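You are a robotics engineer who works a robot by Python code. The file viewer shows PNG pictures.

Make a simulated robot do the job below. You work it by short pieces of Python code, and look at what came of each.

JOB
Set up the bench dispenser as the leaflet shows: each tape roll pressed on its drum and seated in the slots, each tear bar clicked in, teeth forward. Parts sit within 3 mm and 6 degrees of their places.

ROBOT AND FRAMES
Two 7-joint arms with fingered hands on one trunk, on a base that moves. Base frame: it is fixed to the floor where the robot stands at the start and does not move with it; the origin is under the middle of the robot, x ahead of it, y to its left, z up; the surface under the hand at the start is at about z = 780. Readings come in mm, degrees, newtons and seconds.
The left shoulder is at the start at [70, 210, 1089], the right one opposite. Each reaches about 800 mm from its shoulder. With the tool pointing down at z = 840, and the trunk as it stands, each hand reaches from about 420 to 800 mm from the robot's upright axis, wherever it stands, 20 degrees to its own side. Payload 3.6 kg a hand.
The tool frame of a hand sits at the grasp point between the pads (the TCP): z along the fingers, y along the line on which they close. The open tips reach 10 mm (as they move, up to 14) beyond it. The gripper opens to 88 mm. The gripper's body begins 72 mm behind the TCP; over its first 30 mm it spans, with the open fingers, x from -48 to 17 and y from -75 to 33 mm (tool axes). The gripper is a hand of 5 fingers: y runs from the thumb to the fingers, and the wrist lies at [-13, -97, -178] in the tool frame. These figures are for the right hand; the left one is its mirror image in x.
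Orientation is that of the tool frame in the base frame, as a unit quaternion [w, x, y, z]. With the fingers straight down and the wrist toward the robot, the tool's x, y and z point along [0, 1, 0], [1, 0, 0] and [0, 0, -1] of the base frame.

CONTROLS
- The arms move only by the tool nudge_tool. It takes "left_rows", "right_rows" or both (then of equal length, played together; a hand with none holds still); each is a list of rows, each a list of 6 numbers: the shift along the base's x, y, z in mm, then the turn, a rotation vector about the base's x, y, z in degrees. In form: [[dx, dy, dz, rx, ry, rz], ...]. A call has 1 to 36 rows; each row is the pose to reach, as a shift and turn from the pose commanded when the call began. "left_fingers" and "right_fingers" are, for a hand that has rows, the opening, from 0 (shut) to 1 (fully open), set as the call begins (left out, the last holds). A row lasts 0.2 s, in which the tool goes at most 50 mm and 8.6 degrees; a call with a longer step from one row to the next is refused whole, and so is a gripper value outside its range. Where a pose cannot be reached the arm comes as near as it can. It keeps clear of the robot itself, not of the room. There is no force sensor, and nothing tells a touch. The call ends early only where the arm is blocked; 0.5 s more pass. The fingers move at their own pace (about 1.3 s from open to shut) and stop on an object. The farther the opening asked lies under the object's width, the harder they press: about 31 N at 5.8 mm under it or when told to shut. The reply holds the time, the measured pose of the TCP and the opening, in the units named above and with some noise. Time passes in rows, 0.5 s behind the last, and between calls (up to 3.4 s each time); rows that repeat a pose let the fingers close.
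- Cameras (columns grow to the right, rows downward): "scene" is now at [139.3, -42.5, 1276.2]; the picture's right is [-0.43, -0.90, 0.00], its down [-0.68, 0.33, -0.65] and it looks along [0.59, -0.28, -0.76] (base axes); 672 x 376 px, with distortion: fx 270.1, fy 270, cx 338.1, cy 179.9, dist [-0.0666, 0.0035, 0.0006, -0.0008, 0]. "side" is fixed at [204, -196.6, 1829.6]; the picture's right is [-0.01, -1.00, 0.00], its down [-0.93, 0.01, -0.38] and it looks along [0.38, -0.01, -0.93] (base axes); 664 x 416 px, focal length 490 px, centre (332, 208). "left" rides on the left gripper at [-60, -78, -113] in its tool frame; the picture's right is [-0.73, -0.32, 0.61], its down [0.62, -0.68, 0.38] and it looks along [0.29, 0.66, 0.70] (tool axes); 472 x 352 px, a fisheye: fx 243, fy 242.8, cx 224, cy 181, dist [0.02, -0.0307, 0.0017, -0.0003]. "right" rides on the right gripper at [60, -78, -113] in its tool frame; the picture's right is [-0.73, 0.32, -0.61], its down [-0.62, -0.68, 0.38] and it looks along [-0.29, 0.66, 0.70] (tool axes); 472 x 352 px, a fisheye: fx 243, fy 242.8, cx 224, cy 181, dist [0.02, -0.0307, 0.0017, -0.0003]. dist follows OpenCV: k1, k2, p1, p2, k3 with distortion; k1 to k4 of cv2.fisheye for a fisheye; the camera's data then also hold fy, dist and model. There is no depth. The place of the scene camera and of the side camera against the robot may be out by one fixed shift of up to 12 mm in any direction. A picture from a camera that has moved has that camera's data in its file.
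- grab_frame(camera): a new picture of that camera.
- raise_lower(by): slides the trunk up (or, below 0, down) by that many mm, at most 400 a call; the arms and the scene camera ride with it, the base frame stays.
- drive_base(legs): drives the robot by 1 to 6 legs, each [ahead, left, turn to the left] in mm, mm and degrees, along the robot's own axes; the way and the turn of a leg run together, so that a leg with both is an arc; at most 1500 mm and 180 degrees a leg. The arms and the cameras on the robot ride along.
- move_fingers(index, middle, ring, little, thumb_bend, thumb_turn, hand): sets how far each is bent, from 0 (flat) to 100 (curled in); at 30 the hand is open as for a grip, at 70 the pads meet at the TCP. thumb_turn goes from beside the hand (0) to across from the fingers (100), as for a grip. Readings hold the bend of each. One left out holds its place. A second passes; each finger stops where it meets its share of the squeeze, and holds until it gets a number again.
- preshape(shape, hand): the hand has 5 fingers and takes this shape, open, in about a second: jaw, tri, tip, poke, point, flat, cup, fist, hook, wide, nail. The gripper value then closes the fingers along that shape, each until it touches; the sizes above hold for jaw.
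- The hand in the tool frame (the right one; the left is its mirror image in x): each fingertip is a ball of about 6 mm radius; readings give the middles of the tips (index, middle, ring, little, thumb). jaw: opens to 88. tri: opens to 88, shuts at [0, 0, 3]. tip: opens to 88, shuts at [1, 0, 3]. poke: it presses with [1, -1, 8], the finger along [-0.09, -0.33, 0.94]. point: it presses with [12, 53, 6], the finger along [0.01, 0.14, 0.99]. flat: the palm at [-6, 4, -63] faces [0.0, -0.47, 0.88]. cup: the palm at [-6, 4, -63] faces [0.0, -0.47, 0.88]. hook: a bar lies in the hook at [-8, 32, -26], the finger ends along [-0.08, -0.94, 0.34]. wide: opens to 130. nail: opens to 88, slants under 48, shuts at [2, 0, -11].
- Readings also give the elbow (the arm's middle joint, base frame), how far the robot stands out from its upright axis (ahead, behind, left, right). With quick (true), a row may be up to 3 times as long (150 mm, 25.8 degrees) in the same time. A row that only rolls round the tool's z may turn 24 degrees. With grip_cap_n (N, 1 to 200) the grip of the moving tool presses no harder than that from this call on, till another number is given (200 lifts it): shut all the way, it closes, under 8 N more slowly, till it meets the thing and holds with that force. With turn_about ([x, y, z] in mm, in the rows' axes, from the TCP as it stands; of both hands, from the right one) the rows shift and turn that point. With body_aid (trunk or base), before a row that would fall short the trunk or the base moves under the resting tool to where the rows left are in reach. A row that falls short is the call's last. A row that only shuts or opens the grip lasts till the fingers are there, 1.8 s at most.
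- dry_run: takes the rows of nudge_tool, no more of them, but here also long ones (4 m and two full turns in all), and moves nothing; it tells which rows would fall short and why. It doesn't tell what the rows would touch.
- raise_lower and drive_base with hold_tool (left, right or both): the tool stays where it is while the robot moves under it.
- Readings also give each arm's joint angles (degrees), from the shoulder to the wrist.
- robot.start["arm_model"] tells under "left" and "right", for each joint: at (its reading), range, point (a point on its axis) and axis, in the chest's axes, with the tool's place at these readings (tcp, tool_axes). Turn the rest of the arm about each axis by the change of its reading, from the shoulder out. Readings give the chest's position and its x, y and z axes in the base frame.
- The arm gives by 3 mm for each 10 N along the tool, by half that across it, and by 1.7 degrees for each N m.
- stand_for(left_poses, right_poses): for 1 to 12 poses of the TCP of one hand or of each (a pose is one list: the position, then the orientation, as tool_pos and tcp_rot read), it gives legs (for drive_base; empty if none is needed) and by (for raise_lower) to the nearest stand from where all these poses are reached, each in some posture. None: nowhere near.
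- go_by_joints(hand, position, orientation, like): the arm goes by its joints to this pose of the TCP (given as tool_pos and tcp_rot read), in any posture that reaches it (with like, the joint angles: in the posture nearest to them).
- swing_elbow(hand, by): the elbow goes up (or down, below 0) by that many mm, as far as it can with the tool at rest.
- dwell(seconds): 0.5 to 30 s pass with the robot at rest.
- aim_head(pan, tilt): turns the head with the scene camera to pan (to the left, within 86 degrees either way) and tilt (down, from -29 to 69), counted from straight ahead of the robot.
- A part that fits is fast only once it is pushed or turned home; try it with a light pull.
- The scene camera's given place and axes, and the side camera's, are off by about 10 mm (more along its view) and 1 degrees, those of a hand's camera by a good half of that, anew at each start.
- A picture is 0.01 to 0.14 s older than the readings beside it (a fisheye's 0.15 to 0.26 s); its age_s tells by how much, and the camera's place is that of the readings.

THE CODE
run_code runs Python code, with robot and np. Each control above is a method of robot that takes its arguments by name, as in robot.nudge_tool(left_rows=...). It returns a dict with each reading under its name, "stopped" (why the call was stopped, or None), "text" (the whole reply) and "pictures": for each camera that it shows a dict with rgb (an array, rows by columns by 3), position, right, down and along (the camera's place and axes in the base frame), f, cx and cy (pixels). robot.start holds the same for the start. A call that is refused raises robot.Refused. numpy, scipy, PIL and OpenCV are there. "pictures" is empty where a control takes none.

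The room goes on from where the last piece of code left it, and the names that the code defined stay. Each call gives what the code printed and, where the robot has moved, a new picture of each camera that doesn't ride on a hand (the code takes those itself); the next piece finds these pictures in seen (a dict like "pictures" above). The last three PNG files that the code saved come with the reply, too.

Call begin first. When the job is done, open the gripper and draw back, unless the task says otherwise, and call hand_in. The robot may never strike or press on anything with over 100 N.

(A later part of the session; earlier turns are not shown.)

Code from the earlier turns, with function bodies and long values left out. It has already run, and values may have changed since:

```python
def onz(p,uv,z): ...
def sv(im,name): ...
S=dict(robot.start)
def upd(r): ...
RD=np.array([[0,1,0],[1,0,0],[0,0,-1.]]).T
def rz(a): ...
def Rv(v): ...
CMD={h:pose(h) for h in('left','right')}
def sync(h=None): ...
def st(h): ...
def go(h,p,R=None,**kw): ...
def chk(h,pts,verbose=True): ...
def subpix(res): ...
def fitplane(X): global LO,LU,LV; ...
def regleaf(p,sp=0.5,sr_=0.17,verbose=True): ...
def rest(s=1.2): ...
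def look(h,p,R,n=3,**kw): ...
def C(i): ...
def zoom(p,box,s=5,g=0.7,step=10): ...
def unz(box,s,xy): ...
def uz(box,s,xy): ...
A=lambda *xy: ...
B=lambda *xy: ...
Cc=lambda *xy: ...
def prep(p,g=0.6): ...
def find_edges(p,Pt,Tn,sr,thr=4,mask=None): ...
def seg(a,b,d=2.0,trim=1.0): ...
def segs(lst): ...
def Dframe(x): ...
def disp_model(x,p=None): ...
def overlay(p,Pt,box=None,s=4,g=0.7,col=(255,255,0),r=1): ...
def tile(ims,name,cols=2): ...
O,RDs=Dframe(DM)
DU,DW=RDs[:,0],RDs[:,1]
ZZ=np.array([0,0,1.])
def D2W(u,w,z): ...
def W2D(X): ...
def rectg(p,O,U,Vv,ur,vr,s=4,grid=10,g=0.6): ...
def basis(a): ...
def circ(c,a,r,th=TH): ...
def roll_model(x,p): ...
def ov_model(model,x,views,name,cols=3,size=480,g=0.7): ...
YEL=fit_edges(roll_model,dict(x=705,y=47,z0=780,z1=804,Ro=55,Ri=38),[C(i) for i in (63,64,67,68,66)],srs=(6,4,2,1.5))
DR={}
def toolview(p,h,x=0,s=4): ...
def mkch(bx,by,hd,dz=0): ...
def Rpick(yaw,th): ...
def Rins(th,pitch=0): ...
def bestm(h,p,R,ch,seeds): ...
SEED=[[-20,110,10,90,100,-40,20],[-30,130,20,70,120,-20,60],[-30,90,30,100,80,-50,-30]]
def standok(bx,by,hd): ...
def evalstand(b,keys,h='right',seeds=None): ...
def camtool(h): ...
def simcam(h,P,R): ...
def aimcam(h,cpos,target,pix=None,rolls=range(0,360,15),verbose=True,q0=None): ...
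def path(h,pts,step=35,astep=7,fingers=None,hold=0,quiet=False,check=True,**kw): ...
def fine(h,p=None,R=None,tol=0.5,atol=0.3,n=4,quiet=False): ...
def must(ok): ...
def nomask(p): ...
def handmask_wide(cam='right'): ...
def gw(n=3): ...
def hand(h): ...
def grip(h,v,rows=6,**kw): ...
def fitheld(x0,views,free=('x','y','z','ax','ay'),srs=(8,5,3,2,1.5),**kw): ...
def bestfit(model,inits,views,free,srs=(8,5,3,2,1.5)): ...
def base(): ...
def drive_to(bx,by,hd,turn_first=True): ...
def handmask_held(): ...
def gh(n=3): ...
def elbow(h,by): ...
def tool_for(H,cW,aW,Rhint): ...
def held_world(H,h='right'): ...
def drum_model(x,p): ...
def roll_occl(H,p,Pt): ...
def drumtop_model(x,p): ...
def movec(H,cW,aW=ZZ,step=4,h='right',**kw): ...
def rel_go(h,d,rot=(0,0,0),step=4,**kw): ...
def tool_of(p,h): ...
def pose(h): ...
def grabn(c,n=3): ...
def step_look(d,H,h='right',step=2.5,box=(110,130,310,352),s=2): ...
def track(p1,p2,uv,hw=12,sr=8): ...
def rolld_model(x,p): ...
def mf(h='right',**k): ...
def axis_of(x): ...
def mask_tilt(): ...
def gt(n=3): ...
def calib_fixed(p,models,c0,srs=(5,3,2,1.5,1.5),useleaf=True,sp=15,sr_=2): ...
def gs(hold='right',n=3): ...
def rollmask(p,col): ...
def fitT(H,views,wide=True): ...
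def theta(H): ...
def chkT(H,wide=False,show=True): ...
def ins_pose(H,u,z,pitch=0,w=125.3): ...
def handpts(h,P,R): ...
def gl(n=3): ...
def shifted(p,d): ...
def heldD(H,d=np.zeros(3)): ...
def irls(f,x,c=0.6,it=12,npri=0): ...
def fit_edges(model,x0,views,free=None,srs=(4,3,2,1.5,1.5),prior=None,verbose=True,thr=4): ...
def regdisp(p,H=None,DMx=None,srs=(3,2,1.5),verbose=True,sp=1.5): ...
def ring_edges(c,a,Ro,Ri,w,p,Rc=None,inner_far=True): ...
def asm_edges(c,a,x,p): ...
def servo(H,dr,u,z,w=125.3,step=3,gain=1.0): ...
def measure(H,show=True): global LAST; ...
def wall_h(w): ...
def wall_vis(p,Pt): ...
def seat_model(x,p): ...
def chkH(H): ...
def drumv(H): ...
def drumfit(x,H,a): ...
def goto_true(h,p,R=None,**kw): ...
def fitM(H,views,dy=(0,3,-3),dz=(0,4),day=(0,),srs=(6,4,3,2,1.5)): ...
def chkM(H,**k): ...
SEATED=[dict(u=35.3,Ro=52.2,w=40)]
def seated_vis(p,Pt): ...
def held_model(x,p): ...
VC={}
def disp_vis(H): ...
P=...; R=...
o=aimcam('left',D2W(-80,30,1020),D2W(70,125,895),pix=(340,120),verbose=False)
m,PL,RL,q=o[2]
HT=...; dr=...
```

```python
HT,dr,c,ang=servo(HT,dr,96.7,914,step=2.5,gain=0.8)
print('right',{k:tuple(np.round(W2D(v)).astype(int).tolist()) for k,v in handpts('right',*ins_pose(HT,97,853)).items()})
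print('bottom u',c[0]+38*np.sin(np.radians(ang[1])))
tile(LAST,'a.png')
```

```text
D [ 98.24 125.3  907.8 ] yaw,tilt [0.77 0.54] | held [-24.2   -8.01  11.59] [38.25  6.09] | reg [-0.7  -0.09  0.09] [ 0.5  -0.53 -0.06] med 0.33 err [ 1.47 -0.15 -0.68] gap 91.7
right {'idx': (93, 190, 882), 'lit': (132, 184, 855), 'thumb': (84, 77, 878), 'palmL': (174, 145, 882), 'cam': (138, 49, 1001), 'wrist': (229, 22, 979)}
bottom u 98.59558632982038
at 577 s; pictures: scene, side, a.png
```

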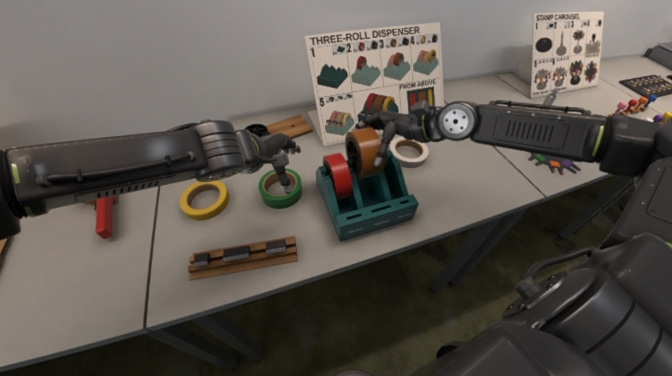

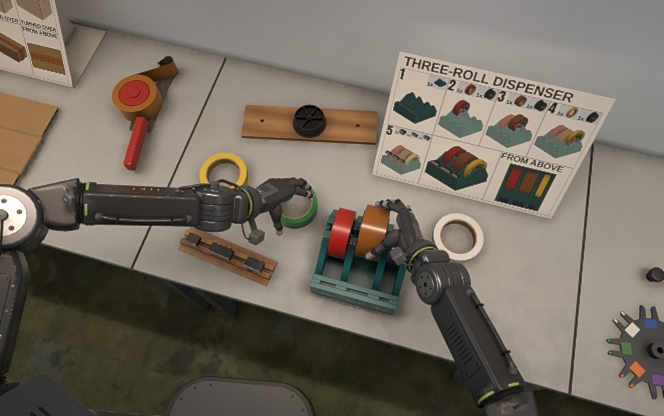

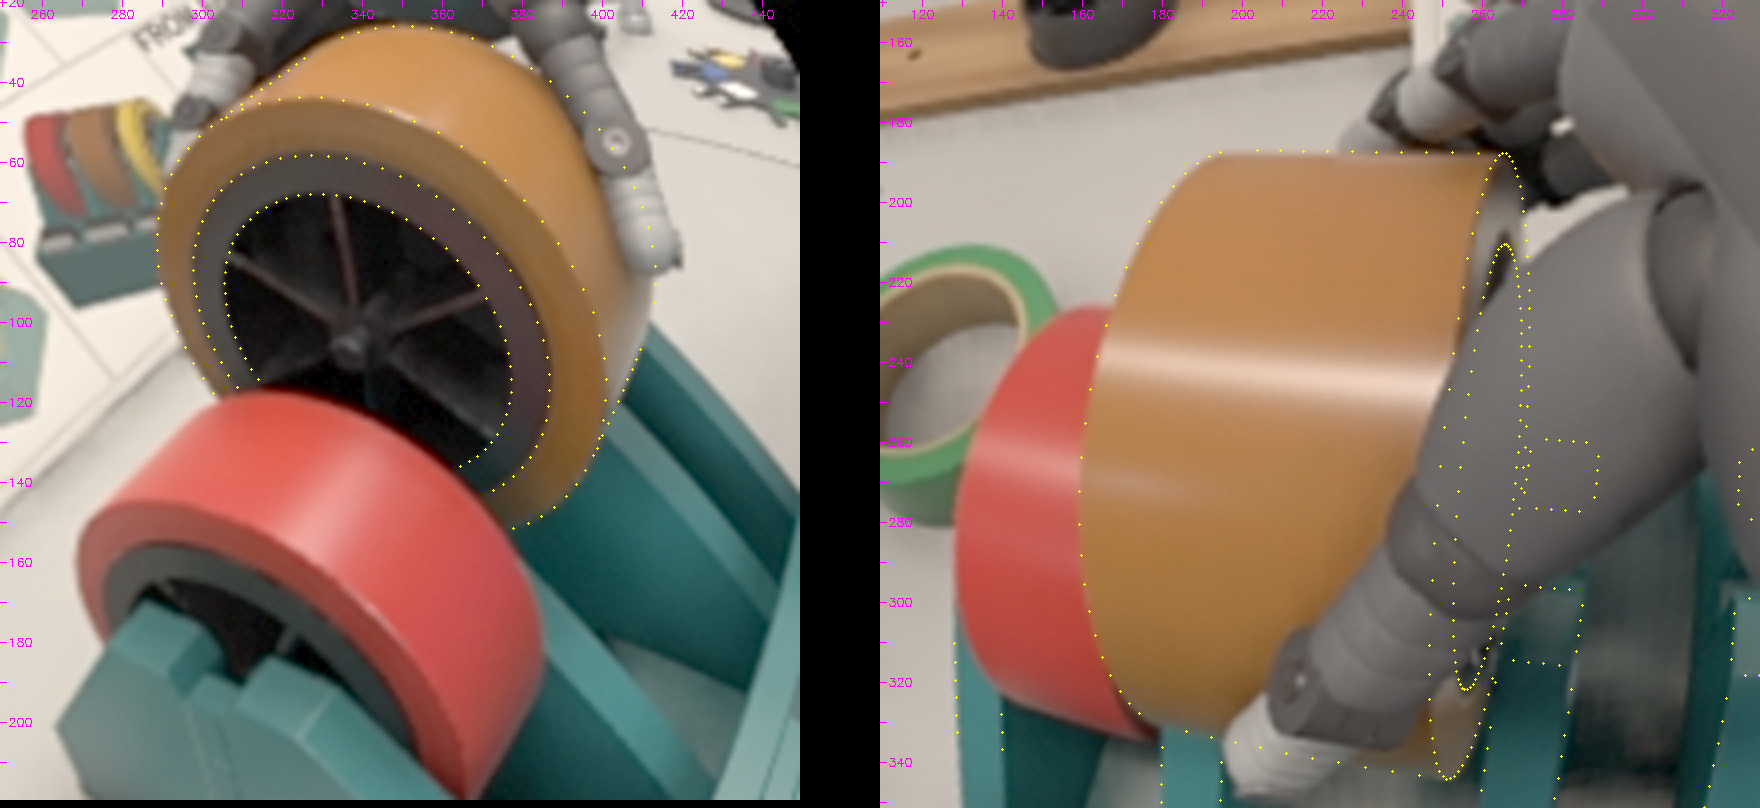

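```python
must(rel_go('right',-DU*2.2,step=1.2,quiet=True))
must(rel_go('right',(0,0,-9),step=2,quiet=True)); rest(); HT,dr,c,ang=measure(HT)
tile(LAST,'a.png')
```

```text
D [ 96.49 124.76 898.6 ] yaw,tilt [1.48 2.89] | held [-25.37  -7.76  11.37] [35.83  6.71] | reg [-1.09 -0.21  0.2 ] [ 0.52 -0.5  -0.09] med 0.35 err [ 1.41 -0.74 -0.2 ] gap 90.3
at 581 s; pictures: scene, side, a.png
```

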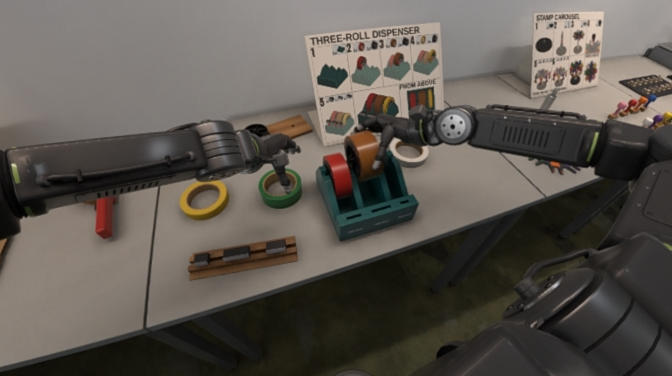

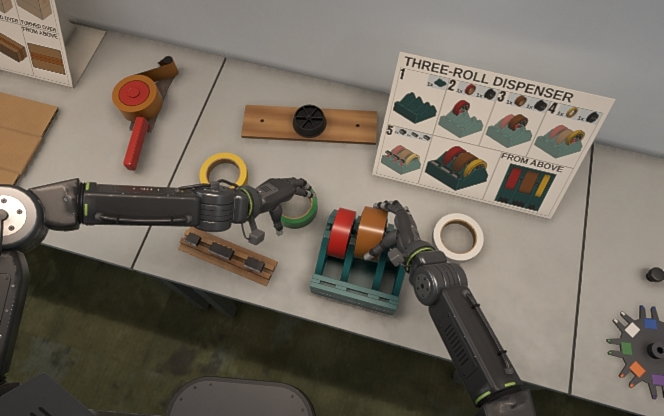

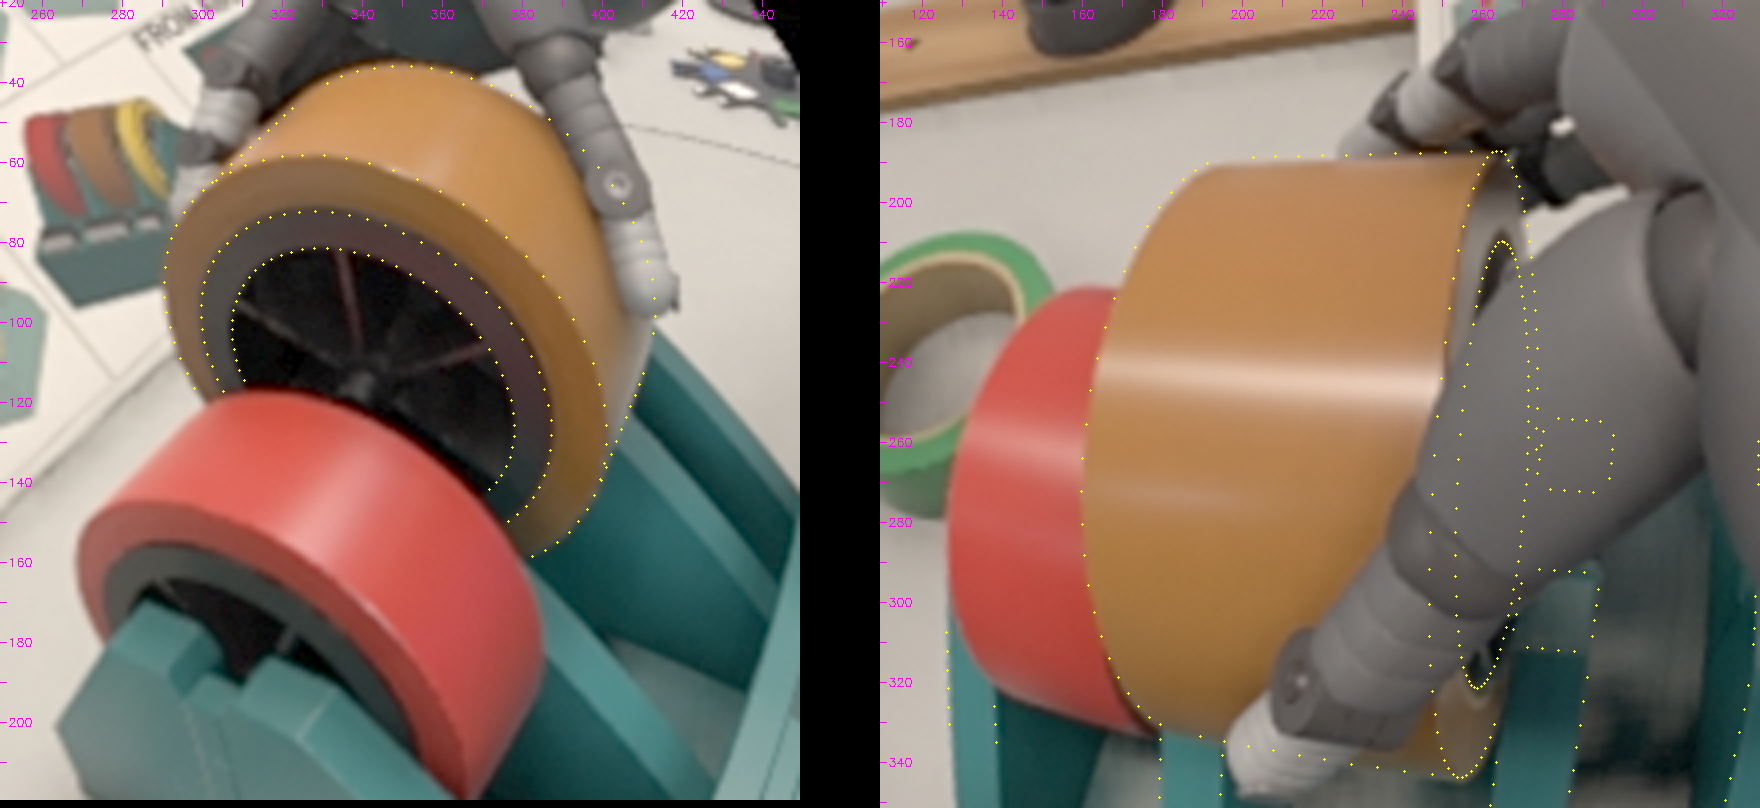

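```python
for z in (886,876,866,858):
    Hp=HT; d=DU*np.clip((97.2-c[0])*0.7,-1.5,1.5)+DW*np.clip((125.3-c[1])*0.7,-2,2)+ZZ*(z-c[2])
    must(rel_go('right',d,step=2.5,quiet=True)); rest(1.0); HT,dr,c,ang=measure(HT)
    if c[2]-z>3 or abs(HT['z']-Hp['z'])>2: print('held up?'); break
tile(LAST,'a.png')
```

```text
D [ 97.41 124.68 885.67] yaw,tilt [0.86 2.51] | held [-25.54  -8.4   11.3 ] [36.18  6.22] | reg [-1.31 -0.15  0.11] [ 0.5  -0.5  -0.12] med 0.44 err [ 1.98 -0.55 -0.36] gap 90.4
D [ 97.14 125.55 876.04] yaw,tilt [0.86 1.89] | held [-25.24  -8.37  11.31] [36.78  6.17] | reg [-0.14 -0.2   0.04] [ 0.55 -0.53 -0.14] med 0.39 err [ 0.88 -0.13 -0.49] gap 90.3
D [ 98.24 124.18 865.51] yaw,tilt [-1.05  2.92] | held [-26.12  -8.51  10.77] [35.77  4.19] | reg [-0.29 -0.08 -0.3 ] [ 0.58 -0.47 -0.07] med 0.43 err [ 1.13 -1.24 -0.28] gap 90.0
D [ 97.56 124.88 858.42] yaw,tilt [-0.    1.94] | held [-25.97  -9.02  11.17] [36.71  5.15] | reg [-0.33 -0.08 -0.13] [ 0.61 -0.58 -0.17] med 0.33 err [ 1.67 -0.85  0.09] gap 89.9
at 591 s; pictures: scene, side, a.png
```

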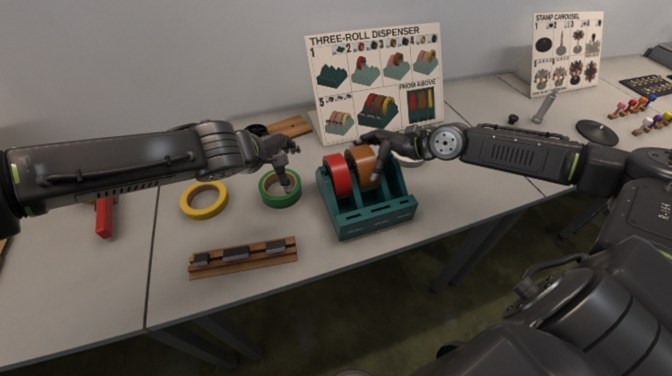

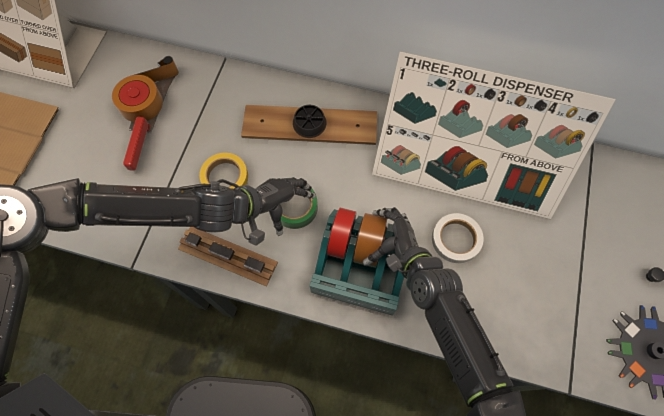

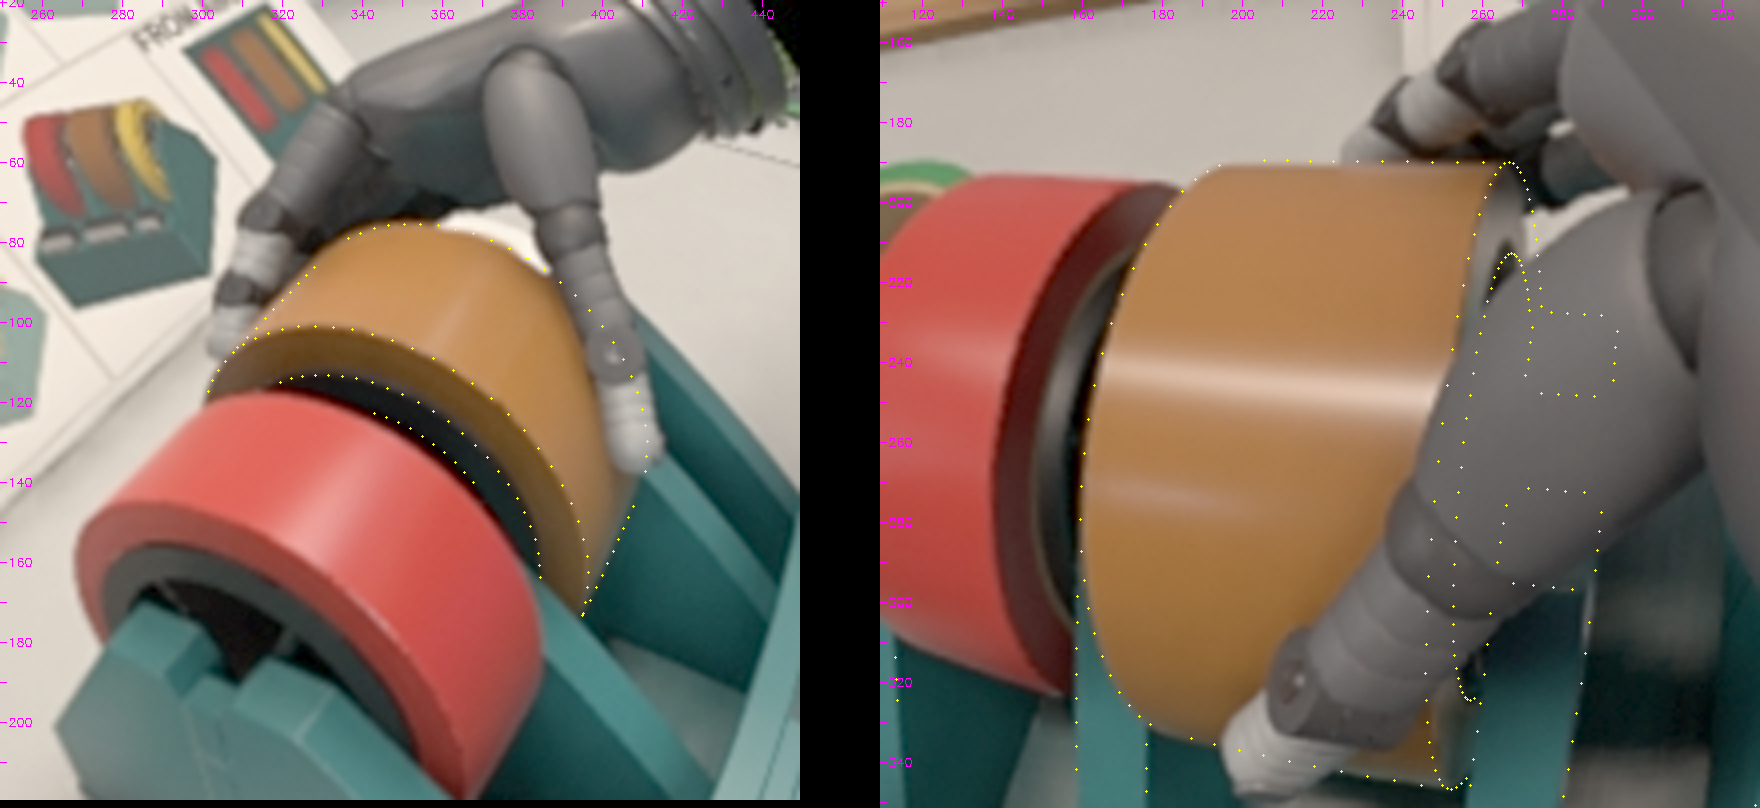

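```python
must(rel_go('right',(0,0,-5.5),step=2,quiet=True)); rest(1.0); HT,dr,c,ang=measure(HT)
must(rel_go('right',(0,0,-2.5),step=2,quiet=True)); rest(1.0); HT,dr,c,ang=measure(HT)
must(rel_go('right',(0,0,2),step=2,quiet=True))
r=grip('right',1.0,5); rest(0.6)
Pn,Rn=CMD['right']
must(go('right',Pn-Rn[:,2]*15+ZZ*20,Rn,step=6)); must(rel_go('right',(0,0,55),step=15)); rest()
def seat_model(x,p):
    a_=Rv(DW*x['tilt']*-1+ZZ*x['yaw'])@DU; Pt,Tn,v=asm_edges(D2W(x['u'],x['v'],x['z']),a_,x,p)
    global SEATED; keep=SEATED; SEATED=[s for s in keep if abs(s['u']-x['u'])>15]; v=v&wall_vis(p,Pt)&seated_vis(p,Pt); SEATED=keep
    return Pt,Tn,v
SEATED.append(dict(u=97.3,Ro=53.3,w=52))
b=gl(); a=gw(); dl=regdisp(b); dr=regdisp(a)
SB=fit_edges(seat_model,dict(u=97.3,v=125.3,z=853,yaw=0,tilt=0,Ro=53.3,Ri=38.2,w=47.6,drum=True),[shifted(b,dl),shifted(a,dr)],free=['u','v','z','yaw','tilt'],srs=(3,2,1.5))
tile([zoom(b,(250,20,450,220),4),zoom(a,(60,150,280,352),4)],'a.png')
```

```text
D [ 97.48 125.69 854.21] yaw,tilt [1.12 2.49] | held [-26.29  -9.49  11.7 ] [36.15  6.29] | reg [ 0.03  0.01 -0.5 ] [ 0.59 -0.57 -0.1 ] med 0.34 err [1.48 0.36 2.32] gap 89.9
D [ 97.63 124.79 853.16] yaw,tilt [0.31 1.14] | held [-25.25  -9.03  11.68] [37.5  5.5] | reg [-0.32  0.01 -0.39] [0.04 0.38 0.3 ] med 0.43 err [ 2.58 -1.07  2.84] gap 90.1
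right gap 130.0 bend [13.0, 15.0, 12.0, 0.0, 0.0, 100.0] tips [[4.9, 70.3, -11.7], [-9.6, 70.9, -11.3], [-22.2, 71.5, -14.0], [-39.2, 65.3, -33.8], [0.1, -71.1, -12.9]]
right pos [ 527.73 -287.72  908.16] err [-1.53  0.2  -0.82] rerr [0.03 0.05 0.2 ] gap 130.0 J [  0.  92. -20. 110. 119. -14.  27.] t 599.6
right pos [ 527.8  -287.58  963.94] err [-1.46  0.34 -0.04] rerr [0.07 0.   0.24] gap 130.0 J [  7. 100. -22. 113. 126. -16.  28.] t 601.2
  reg left [0.   0.42 0.38] n 249 med 0.28
  reg right [-0.38 -0.01  0.35] n 66 med 0.22
{'u': 97.41, 'v': 125.42, 'z': 852.88, 'yaw': 0.09, 'tilt': 1.0} n [92, 37] med 0.234 sd [0.11 0.06 0.07 0.11 0.12]
at 602 s; pictures: scene, side, a.png
```

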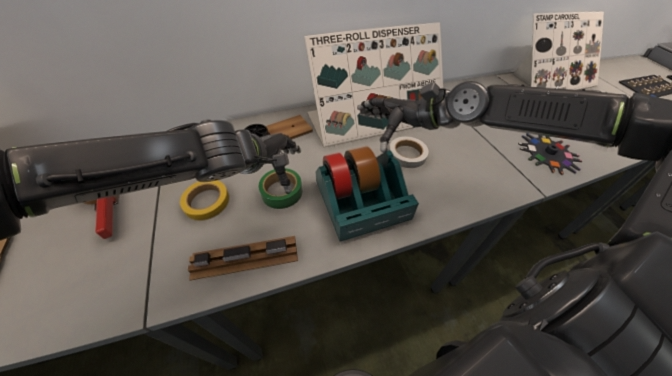

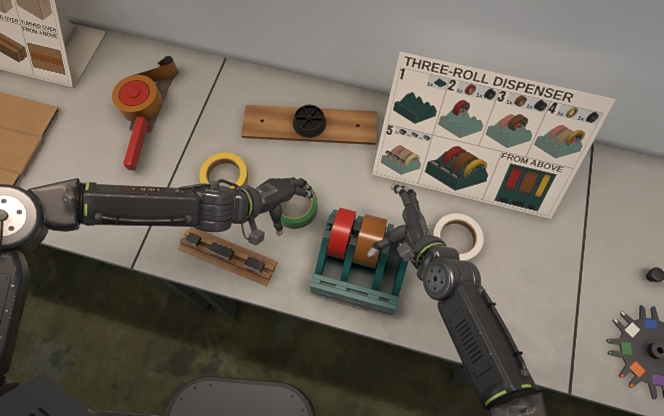

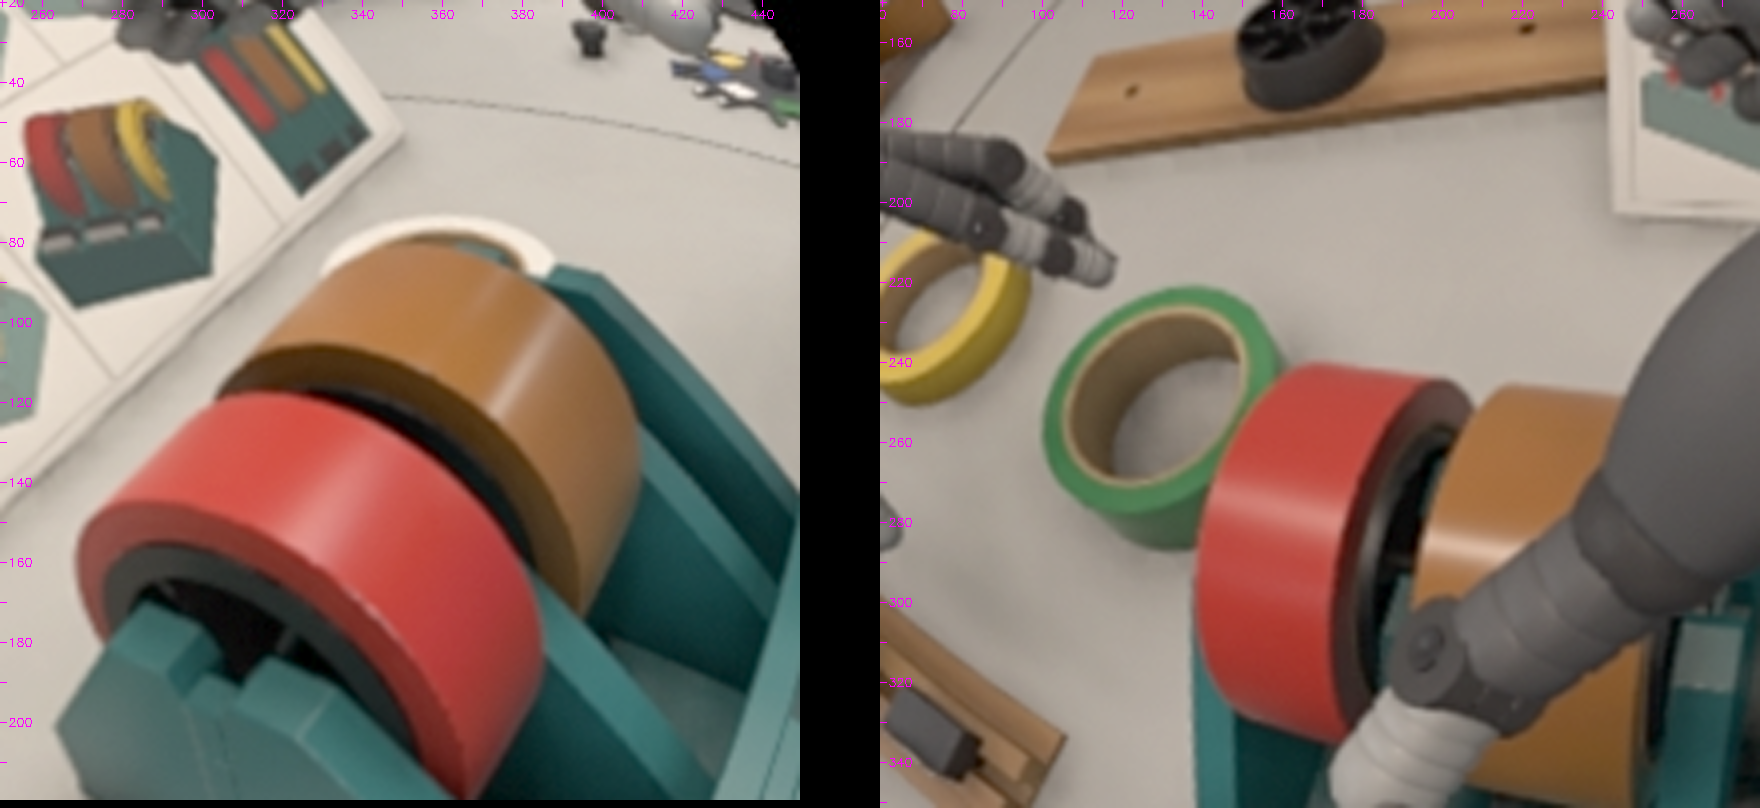

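```python
must(path('left',[(CMD['left'][0]-DU*70+ZZ*60,CMD['left'][1]),((520,230,1030),rz(-35)@RD)],step=35))
must(path('right',[(CMD['right'][0]+ZZ*20,CMD['right'][1]),((480,-330,1010),rz(-10)@RD)],step=25,astep=6))
Y=(0,15,30,45,60)
keys=[('y',(707,52,791),[(y,rz(y)@RD) for y in Y]),('dY',(845,-147,810),[(y,rz(y)@RD) for y in Y]),('tY',(845,-147,805),[(y,Rpick(y,42)) for y in Y]),('tYup',(845,-147,890),[(y,Rpick(y,42)) for y in Y])]
for b_ in [(180,30,32,-20),(185,40,38,-20),(180,60,30,-60)]:
    ch=mkch(*b_); print(b_,np.round(standok(*b_[:3])))
    for k,p,Rs in keys: print('   ',k,[(y,round(bestm('right',p,R,ch,SEED)[0])) for y,R in Rs])
```

```text
left pos [ 519.89  232.82 1028.96] err [-0.11  2.82 -1.04] rerr [ 0.06  0.01 -0.05] gap 87.5 J [ 138.   64. -125.  129.   90.  -54.   36.] t 605.4
right pos [ 479.86 -330.27 1010.27] err [-0.14 -0.27  0.27] rerr [ 0.17 -0.16  0.23] gap 130.0 J [ -2. 139. -16. 122. 103. -21.  40.] t 608.6
(180, 30, 32, -20) [239. 107.]
    y [(0, 8), (15, 9), (30, 15), (45, 16), (60, 19)]
    dY [(0, 39), (15, 42), (30, 46), (45, 48), (60, 31)]
    tY [(0, 9), (15, 15), (30, 22), (45, 29), (60, 31)]
    tYup [(0, 9), (15, 17), (30, 26), (45, 25), (60, 27)]
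(185, 40, 38, -20) [237.  91.]
    y [(0, 10), (15, 10), (30, 11), (45, 13), (60, 18)]
    dY [(0, 36), (15, 36), (30, 42), (45, 44), (60, 24)]
    tY [(0, 16), (15, 21), (30, 24), (45, 26), (60, 29)]
    tYup [(0, 14), (15, 20), (30, 22), (45, 21), (60, 24)]
(180, 60, 30, -60) [248.  93.]
    y [(0, 13), (15, 12), (30, 13), (45, 16), (60, 21)]
    dY [(0, 38), (15, 43), (30, 47), (45, 45), (60, 33)]
    tY [(0, 10), (15, 19), (30, 27), (45, 29), (60, 31)]
    tYup [(0, 11), (15, 19), (30, 27), (45, 26), (60, 29)]
at 609 s; pictures: scene, side
```

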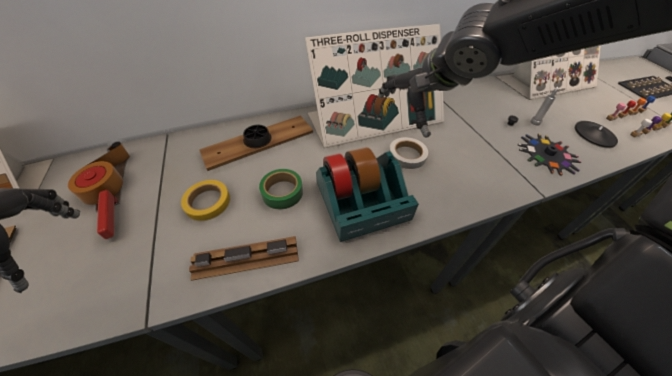

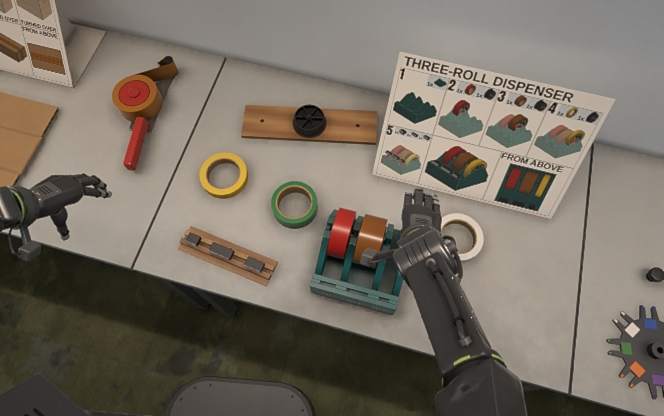

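```python
r=drive_to(180,55,32); print(S['chest position'])
r=upd(robot.raise_lower(by=-50)); print(r['stopped']); rest(); sync(); st('right'); print(S['chest position'])
upd(robot.aim_head(pan=-35,tilt=45))
Rg=rz(48)@RD; Pg=np.array([YEL['x'],YEL['y'],0])+4*Rg[:,0]+ZZ*791
must(path('right',[(Pg+ZZ*130,Rg),(Pg+ZZ*60,Rg)],step=25,astep=5)); rest(); print(S['right_elbow'])
a=gw(); x=fit_edges(roll_model,dict(YEL,z0=780,z1=803.5),[a],free=['x','y'],srs=(6,4,3,2,1.5))
Pt,_,v=roll_model(x,a); sv(overlay(a,Pt[v],(0,0,472,352),2),'a.png'); print(chk('right',[(Pg,Rg)]))
```

```text
stopped None [180.4  54.6  32.2] ['stands out: [536.0, 267.0, 548.0, 487.0]']
[183.1, 55.6, 1112.8]
None
right pos [768.28 -25.25 959.53] err [0. 0. 0.] rerr [0. 0. 0.] gap 130.0 J [ -2. 139. -16. 122. 102. -21.  40.] t 616.3
[183.2, 56.8, 1063.9]
right pos [704.22  54.02 852.18] err [-0.51 -0.74  1.18] rerr [0.13 0.04 0.24] gap 130.0 J [-26. 120.   5. 130.  58. -28.  62.] t 620.5
[573.6, -258.8, 1191.8]
{'x': 707.82, 'y': 50.98} n [150] med 0.22 sd [0.03 0.04]
every row is in reach
True
at 622 s; pictures: scene, side, a.png
```

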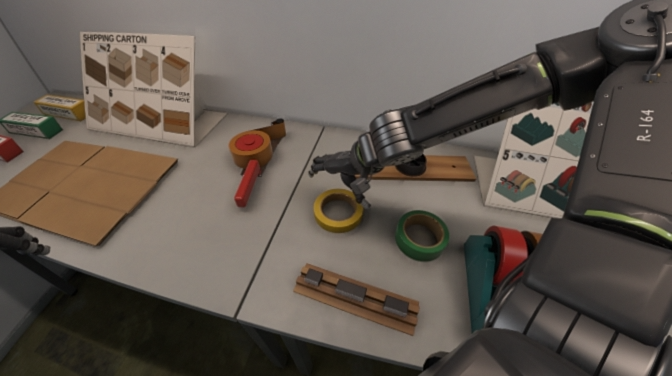

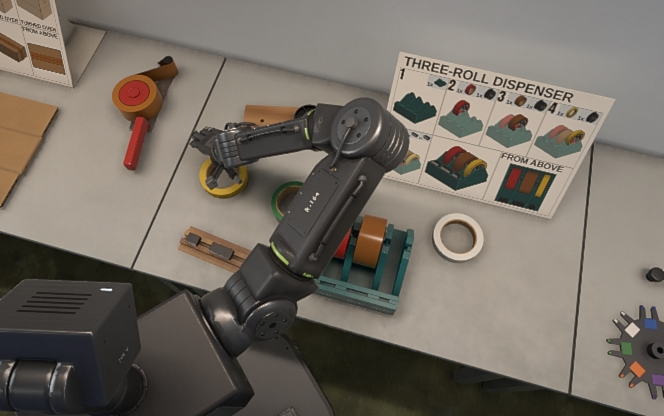

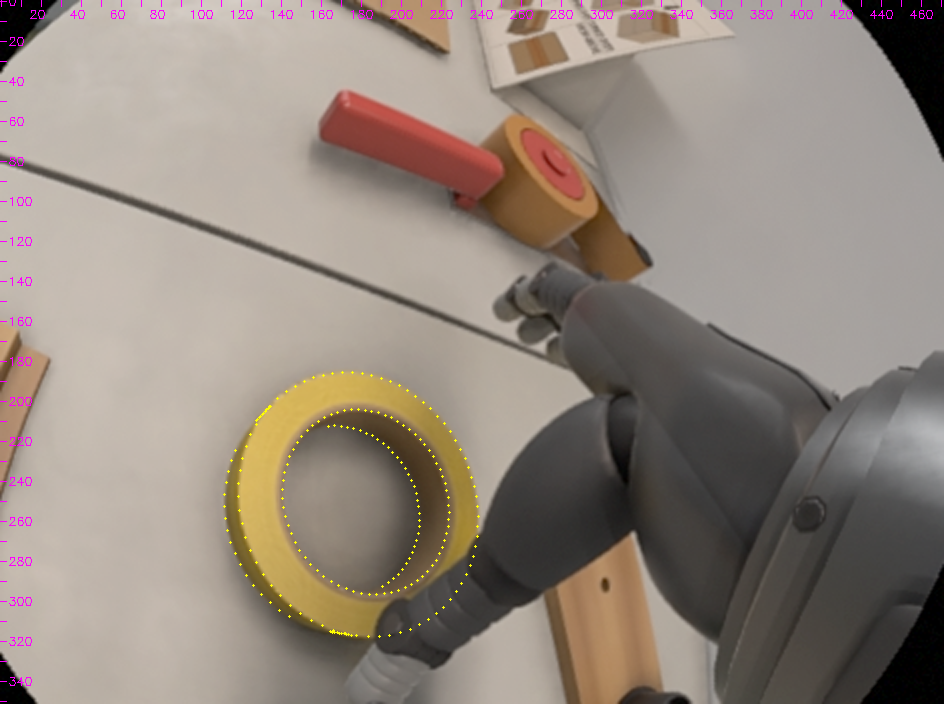

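```python
Pg=np.array([x['x'],x['y'],0])+4*Rg[:,0]-1.0*Rg[:,1]+ZZ*790.5
must(goto_true('right',Pg+ZZ*22,Rg,step=10,fingers=0.96)); rest()
a=gw(); x2=fit_edges(roll_model,x,[a],free=['x','y'],srs=(6,4,3,2,1.5))
assert np.hypot(x2['x']-x['x'],x2['y']-x['y'])<2.5
must(goto_true('right',Pg,Rg,step=4)); rest(); print(pose('right')[0]-Pg)
r=grip('right',0.0,8); rest(1.0); hand('right'); st('right')
must(rel_go('right',(0,0,15),step=3)); rest(); hand('right')
a=gh(); HY=bestfit(held_model,[dict(x=-4,y=-1,z=z,ax=0,ay=ay,Ro=55.2,Ri=38.2,w=23.6) for z in(0,6) for ay in(-4,4)],[a],('x','y','z','ax','ay')); print(*held_world(HY))
Pt,_,v=held_model(HY,a); sv(overlay(a,Pt[v],(110,130,320,352),3),'a.png')
```

```text
right pos [703.28  53.62 812.37] err [-1.38  0.09  1.16] rerr [ 0.19  0.11 -0.02] gap 124.6 J [-37. 116.  12. 129.  46. -31.  67.] t 623.1
{'x': 708.56, 'y': 51.08} n [117] med 0.257 sd [0.03 0.04]
right pos [702.87  54.06 788.73] err [-2.71  1.48 -0.72] rerr [0.28 0.29 0.19] gap 124.6 J [-44. 114.  15. 128.  41. -31.  70.] t 625.9
[-1.27  1.18 -1.83]
right gap 107.9 bend [25.0, 25.0, 26.0, 23.0, 0.0, 100.0] tips [[5.4, 58.5, -4.1], [-10.0, 58.1, -2.0], [-24.5, 54.9, -3.1], [-35.9, 52.1, -19.8], [1.0, -61.9, -3.8]]
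right gap 107.4 bend [26.0, 25.0, 26.0, 23.0, 0.0, 100.0] tips [[5.4, 58.5, -4.1], [-8.4, 58.4, -2.0], [-23.3, 55.2, -2.1], [-35.9, 52.1, -19.8], [0.0, -60.9, -3.8]]
right pos [704.27  53.36 790.99] err [-1.31  0.77  1.53] rerr [0.1  0.29 0.22] gap 107.4 J [-44. 114.  15. 128.  41. -31.  69.] t 630.3
right pos [704.66  52.66 803.65] err [-0.92  0.07 -0.8 ] rerr [0.2  0.15 0.16] gap 106.6 J [-39. 115.  12. 129.  45. -30.  67.] t 631.8
right gap 106.4 bend [26.0, 25.0, 27.0, 23.0, 0.0, 98.0] tips [[5.1, 57.7, -2.9], [-9.4, 57.3, -0.8], [-23.7, 54.5, -2.4], [-35.9, 52.1, -19.8], [0.6, -62.5, -4.0]]
83.3 {'x': -4.61, 'y': -1.02, 'z': -0.31, 'ax': -1.47, 'ay': -0.71}
83.3 {'x': -4.61, 'y': -1.02, 'z': -0.3, 'ax': -1.47, 'ay': -0.71}
[707.45  48.75 803.89] [-0.03 -0.01  1.  ]
at 633 s; pictures: scene, side, a.png
```

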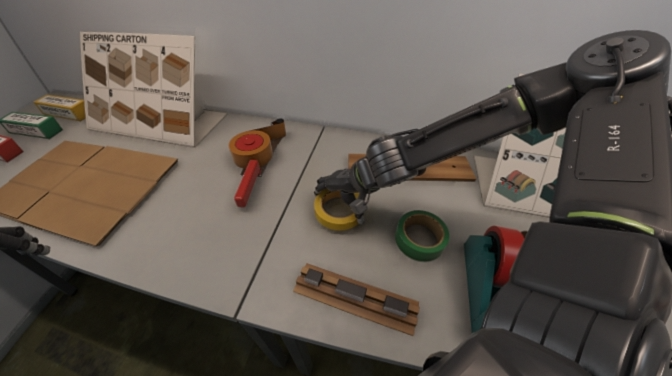

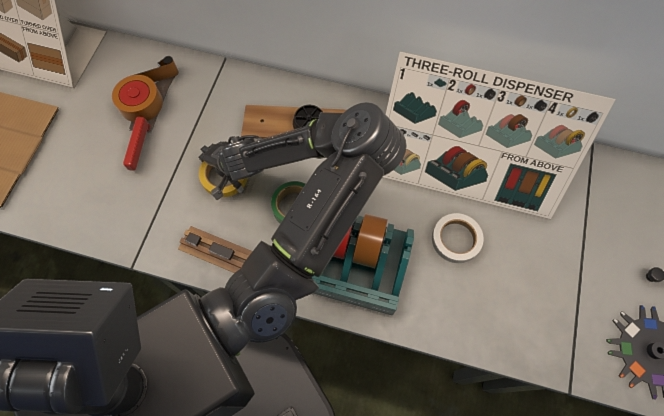

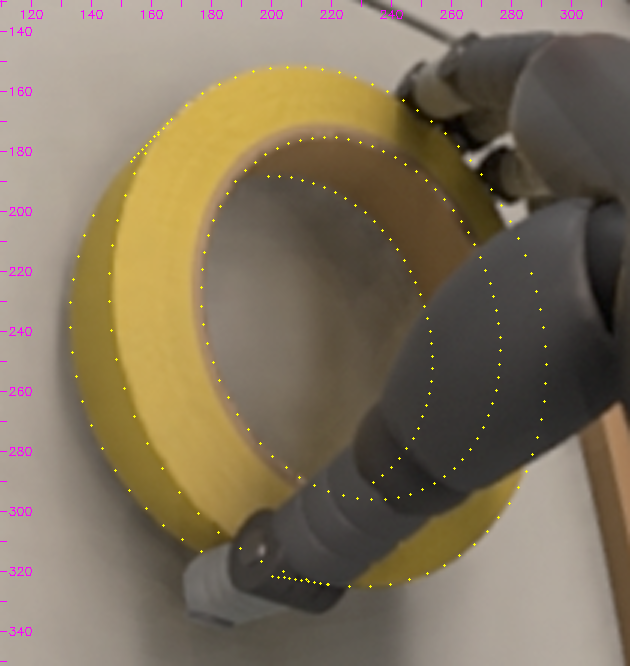

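```python
must(rel_go('right',(0,0,65),step=15))
must(go('right',(840,-235,890),rz(15)@RD,step=20,astep=4)) if False else None
must(go('right',(770,-150,890),rz(22)@RD,step=20,astep=4)); rest(); HY,a=chkH(HY)
s2=gs(); c0=onz(s2,(309.5,117.5),819.5); print(c0)
xy=fit_edges(drumv(HY),dict(DR['yellow'],x=c0[0],y=c0[1],z0=791.5,z1=819.5,Rf=42,R=34),[a],free=['x','y'],srs=(8,5,3,2,1.5),thr=3)
Pt,_,v=drumv(HY)(xy,a); sv(overlay(a,Pt[v],(0,0,472,352),2,g=0.55),'a.png')
```

```text
right pos [705.22  51.8  870.07] err [-0.36 -0.79  0.61] rerr [0.17 0.31 0.22] gap 105.5 J [-21. 124.   2. 131.  64. -26.  59.] t 634.5
right pos [ 770.34 -150.02  889.61] err [ 0.34 -0.02 -0.39] rerr [0.18 0.13 0.34] gap 105.4 J [ 11. 129. -43. 120.  92. -15.  32.] t 637.2
  held [-4.25 -1.49  0.29 -0.7   0.97] world [ 770.63 -154.91  889.4 ] [-0.   -0.02  1.  ] gap 105.4 [27.0, 26.0, 27.0, 23.0, 0.0, 98.0]
[ 845.96 -150.61  819.5 ]
{'x': 850.54, 'y': -149.66} n [52] med 0.195 sd [0.07 0.09]
at 638 s; pictures: scene, side, a.png
```

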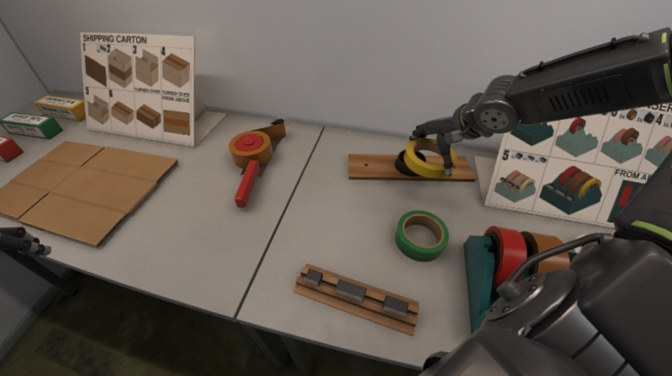

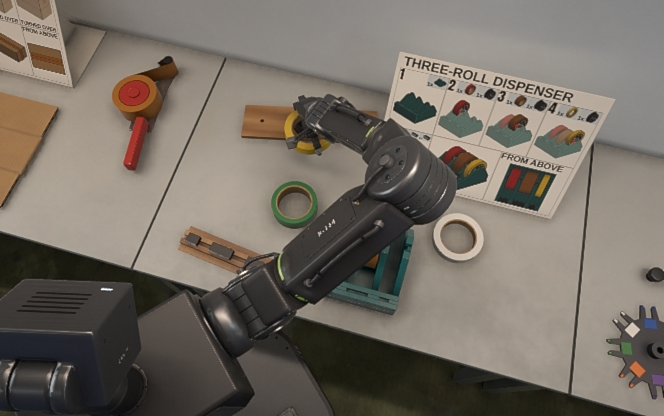

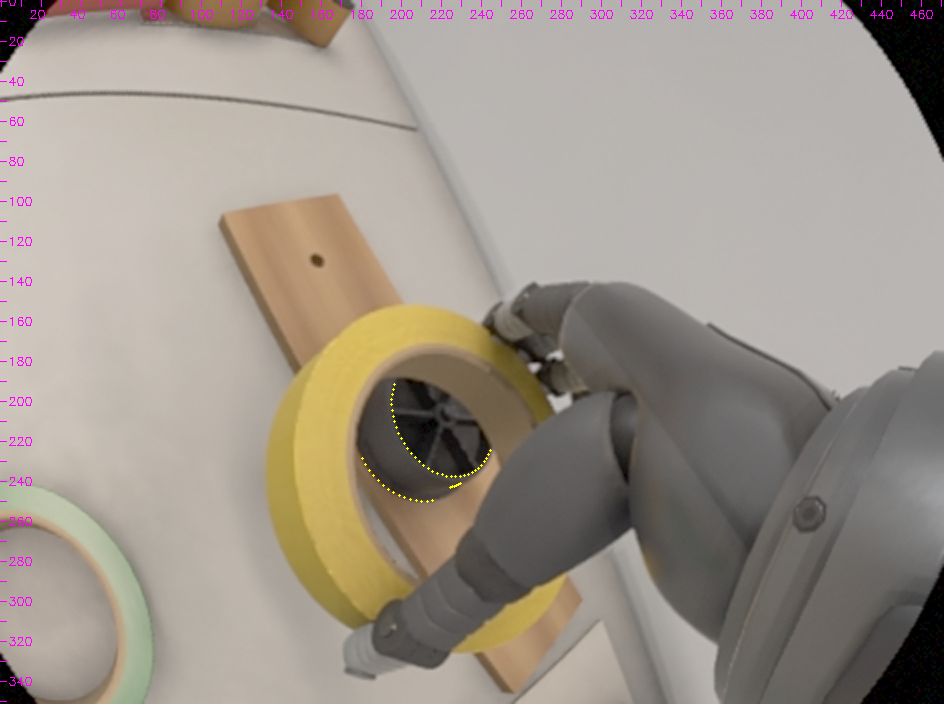

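```python
P,R=tool_for(HY,(xy['x'],xy['y'],853),ZZ,rz(15)@RD)
must(path('right',[(P+ZZ*20,R),(P,R)],step=15,astep=4)); rest(); HY,a=chkH(HY)
xd=drumfit(xy,HY,a)
tgt=0.5*np.array([xd['x']+xy['x'],xd['y']+xy['y']])
must(movec(HY,(tgt[0],tgt[1],837.5),ZZ,step=4)); rest(); HY,a=chkH(HY); xd=drumfit(xd,HY,a)
```

```text
right pos [ 850.61 -144.94  852.98] err [-0.27  0.22 -0.22] rerr [0.26 0.2  0.08] gap 105.7 J [-10. 119. -22. 103.  85. -22.  43.] t 640.6
  held [-3.86 -1.76 -0.34 -1.31  1.72] world [ 850.12 -149.11  853.28] [-0.   -0.02  1.  ] gap 105.7 [27.0, 26.0, 27.0, 23.0, 0.0, 98.0]
{'x': 849.17, 'y': -149.76} n [46] med 0.325 sd [0.06 0.1 ]
right pos [ 849.65 -146.47  837.67] err [-0.96 -0.7   0.34] rerr [ 0.11 -0.05 -0.04] gap 105.7 J [-14. 118. -21. 102.  78. -22.  49.] t 643.2
  held [-4.07 -1.89 -0.46 -1.39  1.63] world [ 848.93 -150.88  838.15] [-0.01  0.    1.  ] gap 105.7 [27.0, 26.0, 27.0, 23.0, 0.0, 98.0]
{'x': 848.86, 'y': -150.05} n [31] med 0.101 sd [0.07 0.08]
at 644 s; pictures: scene, side, a.png
```

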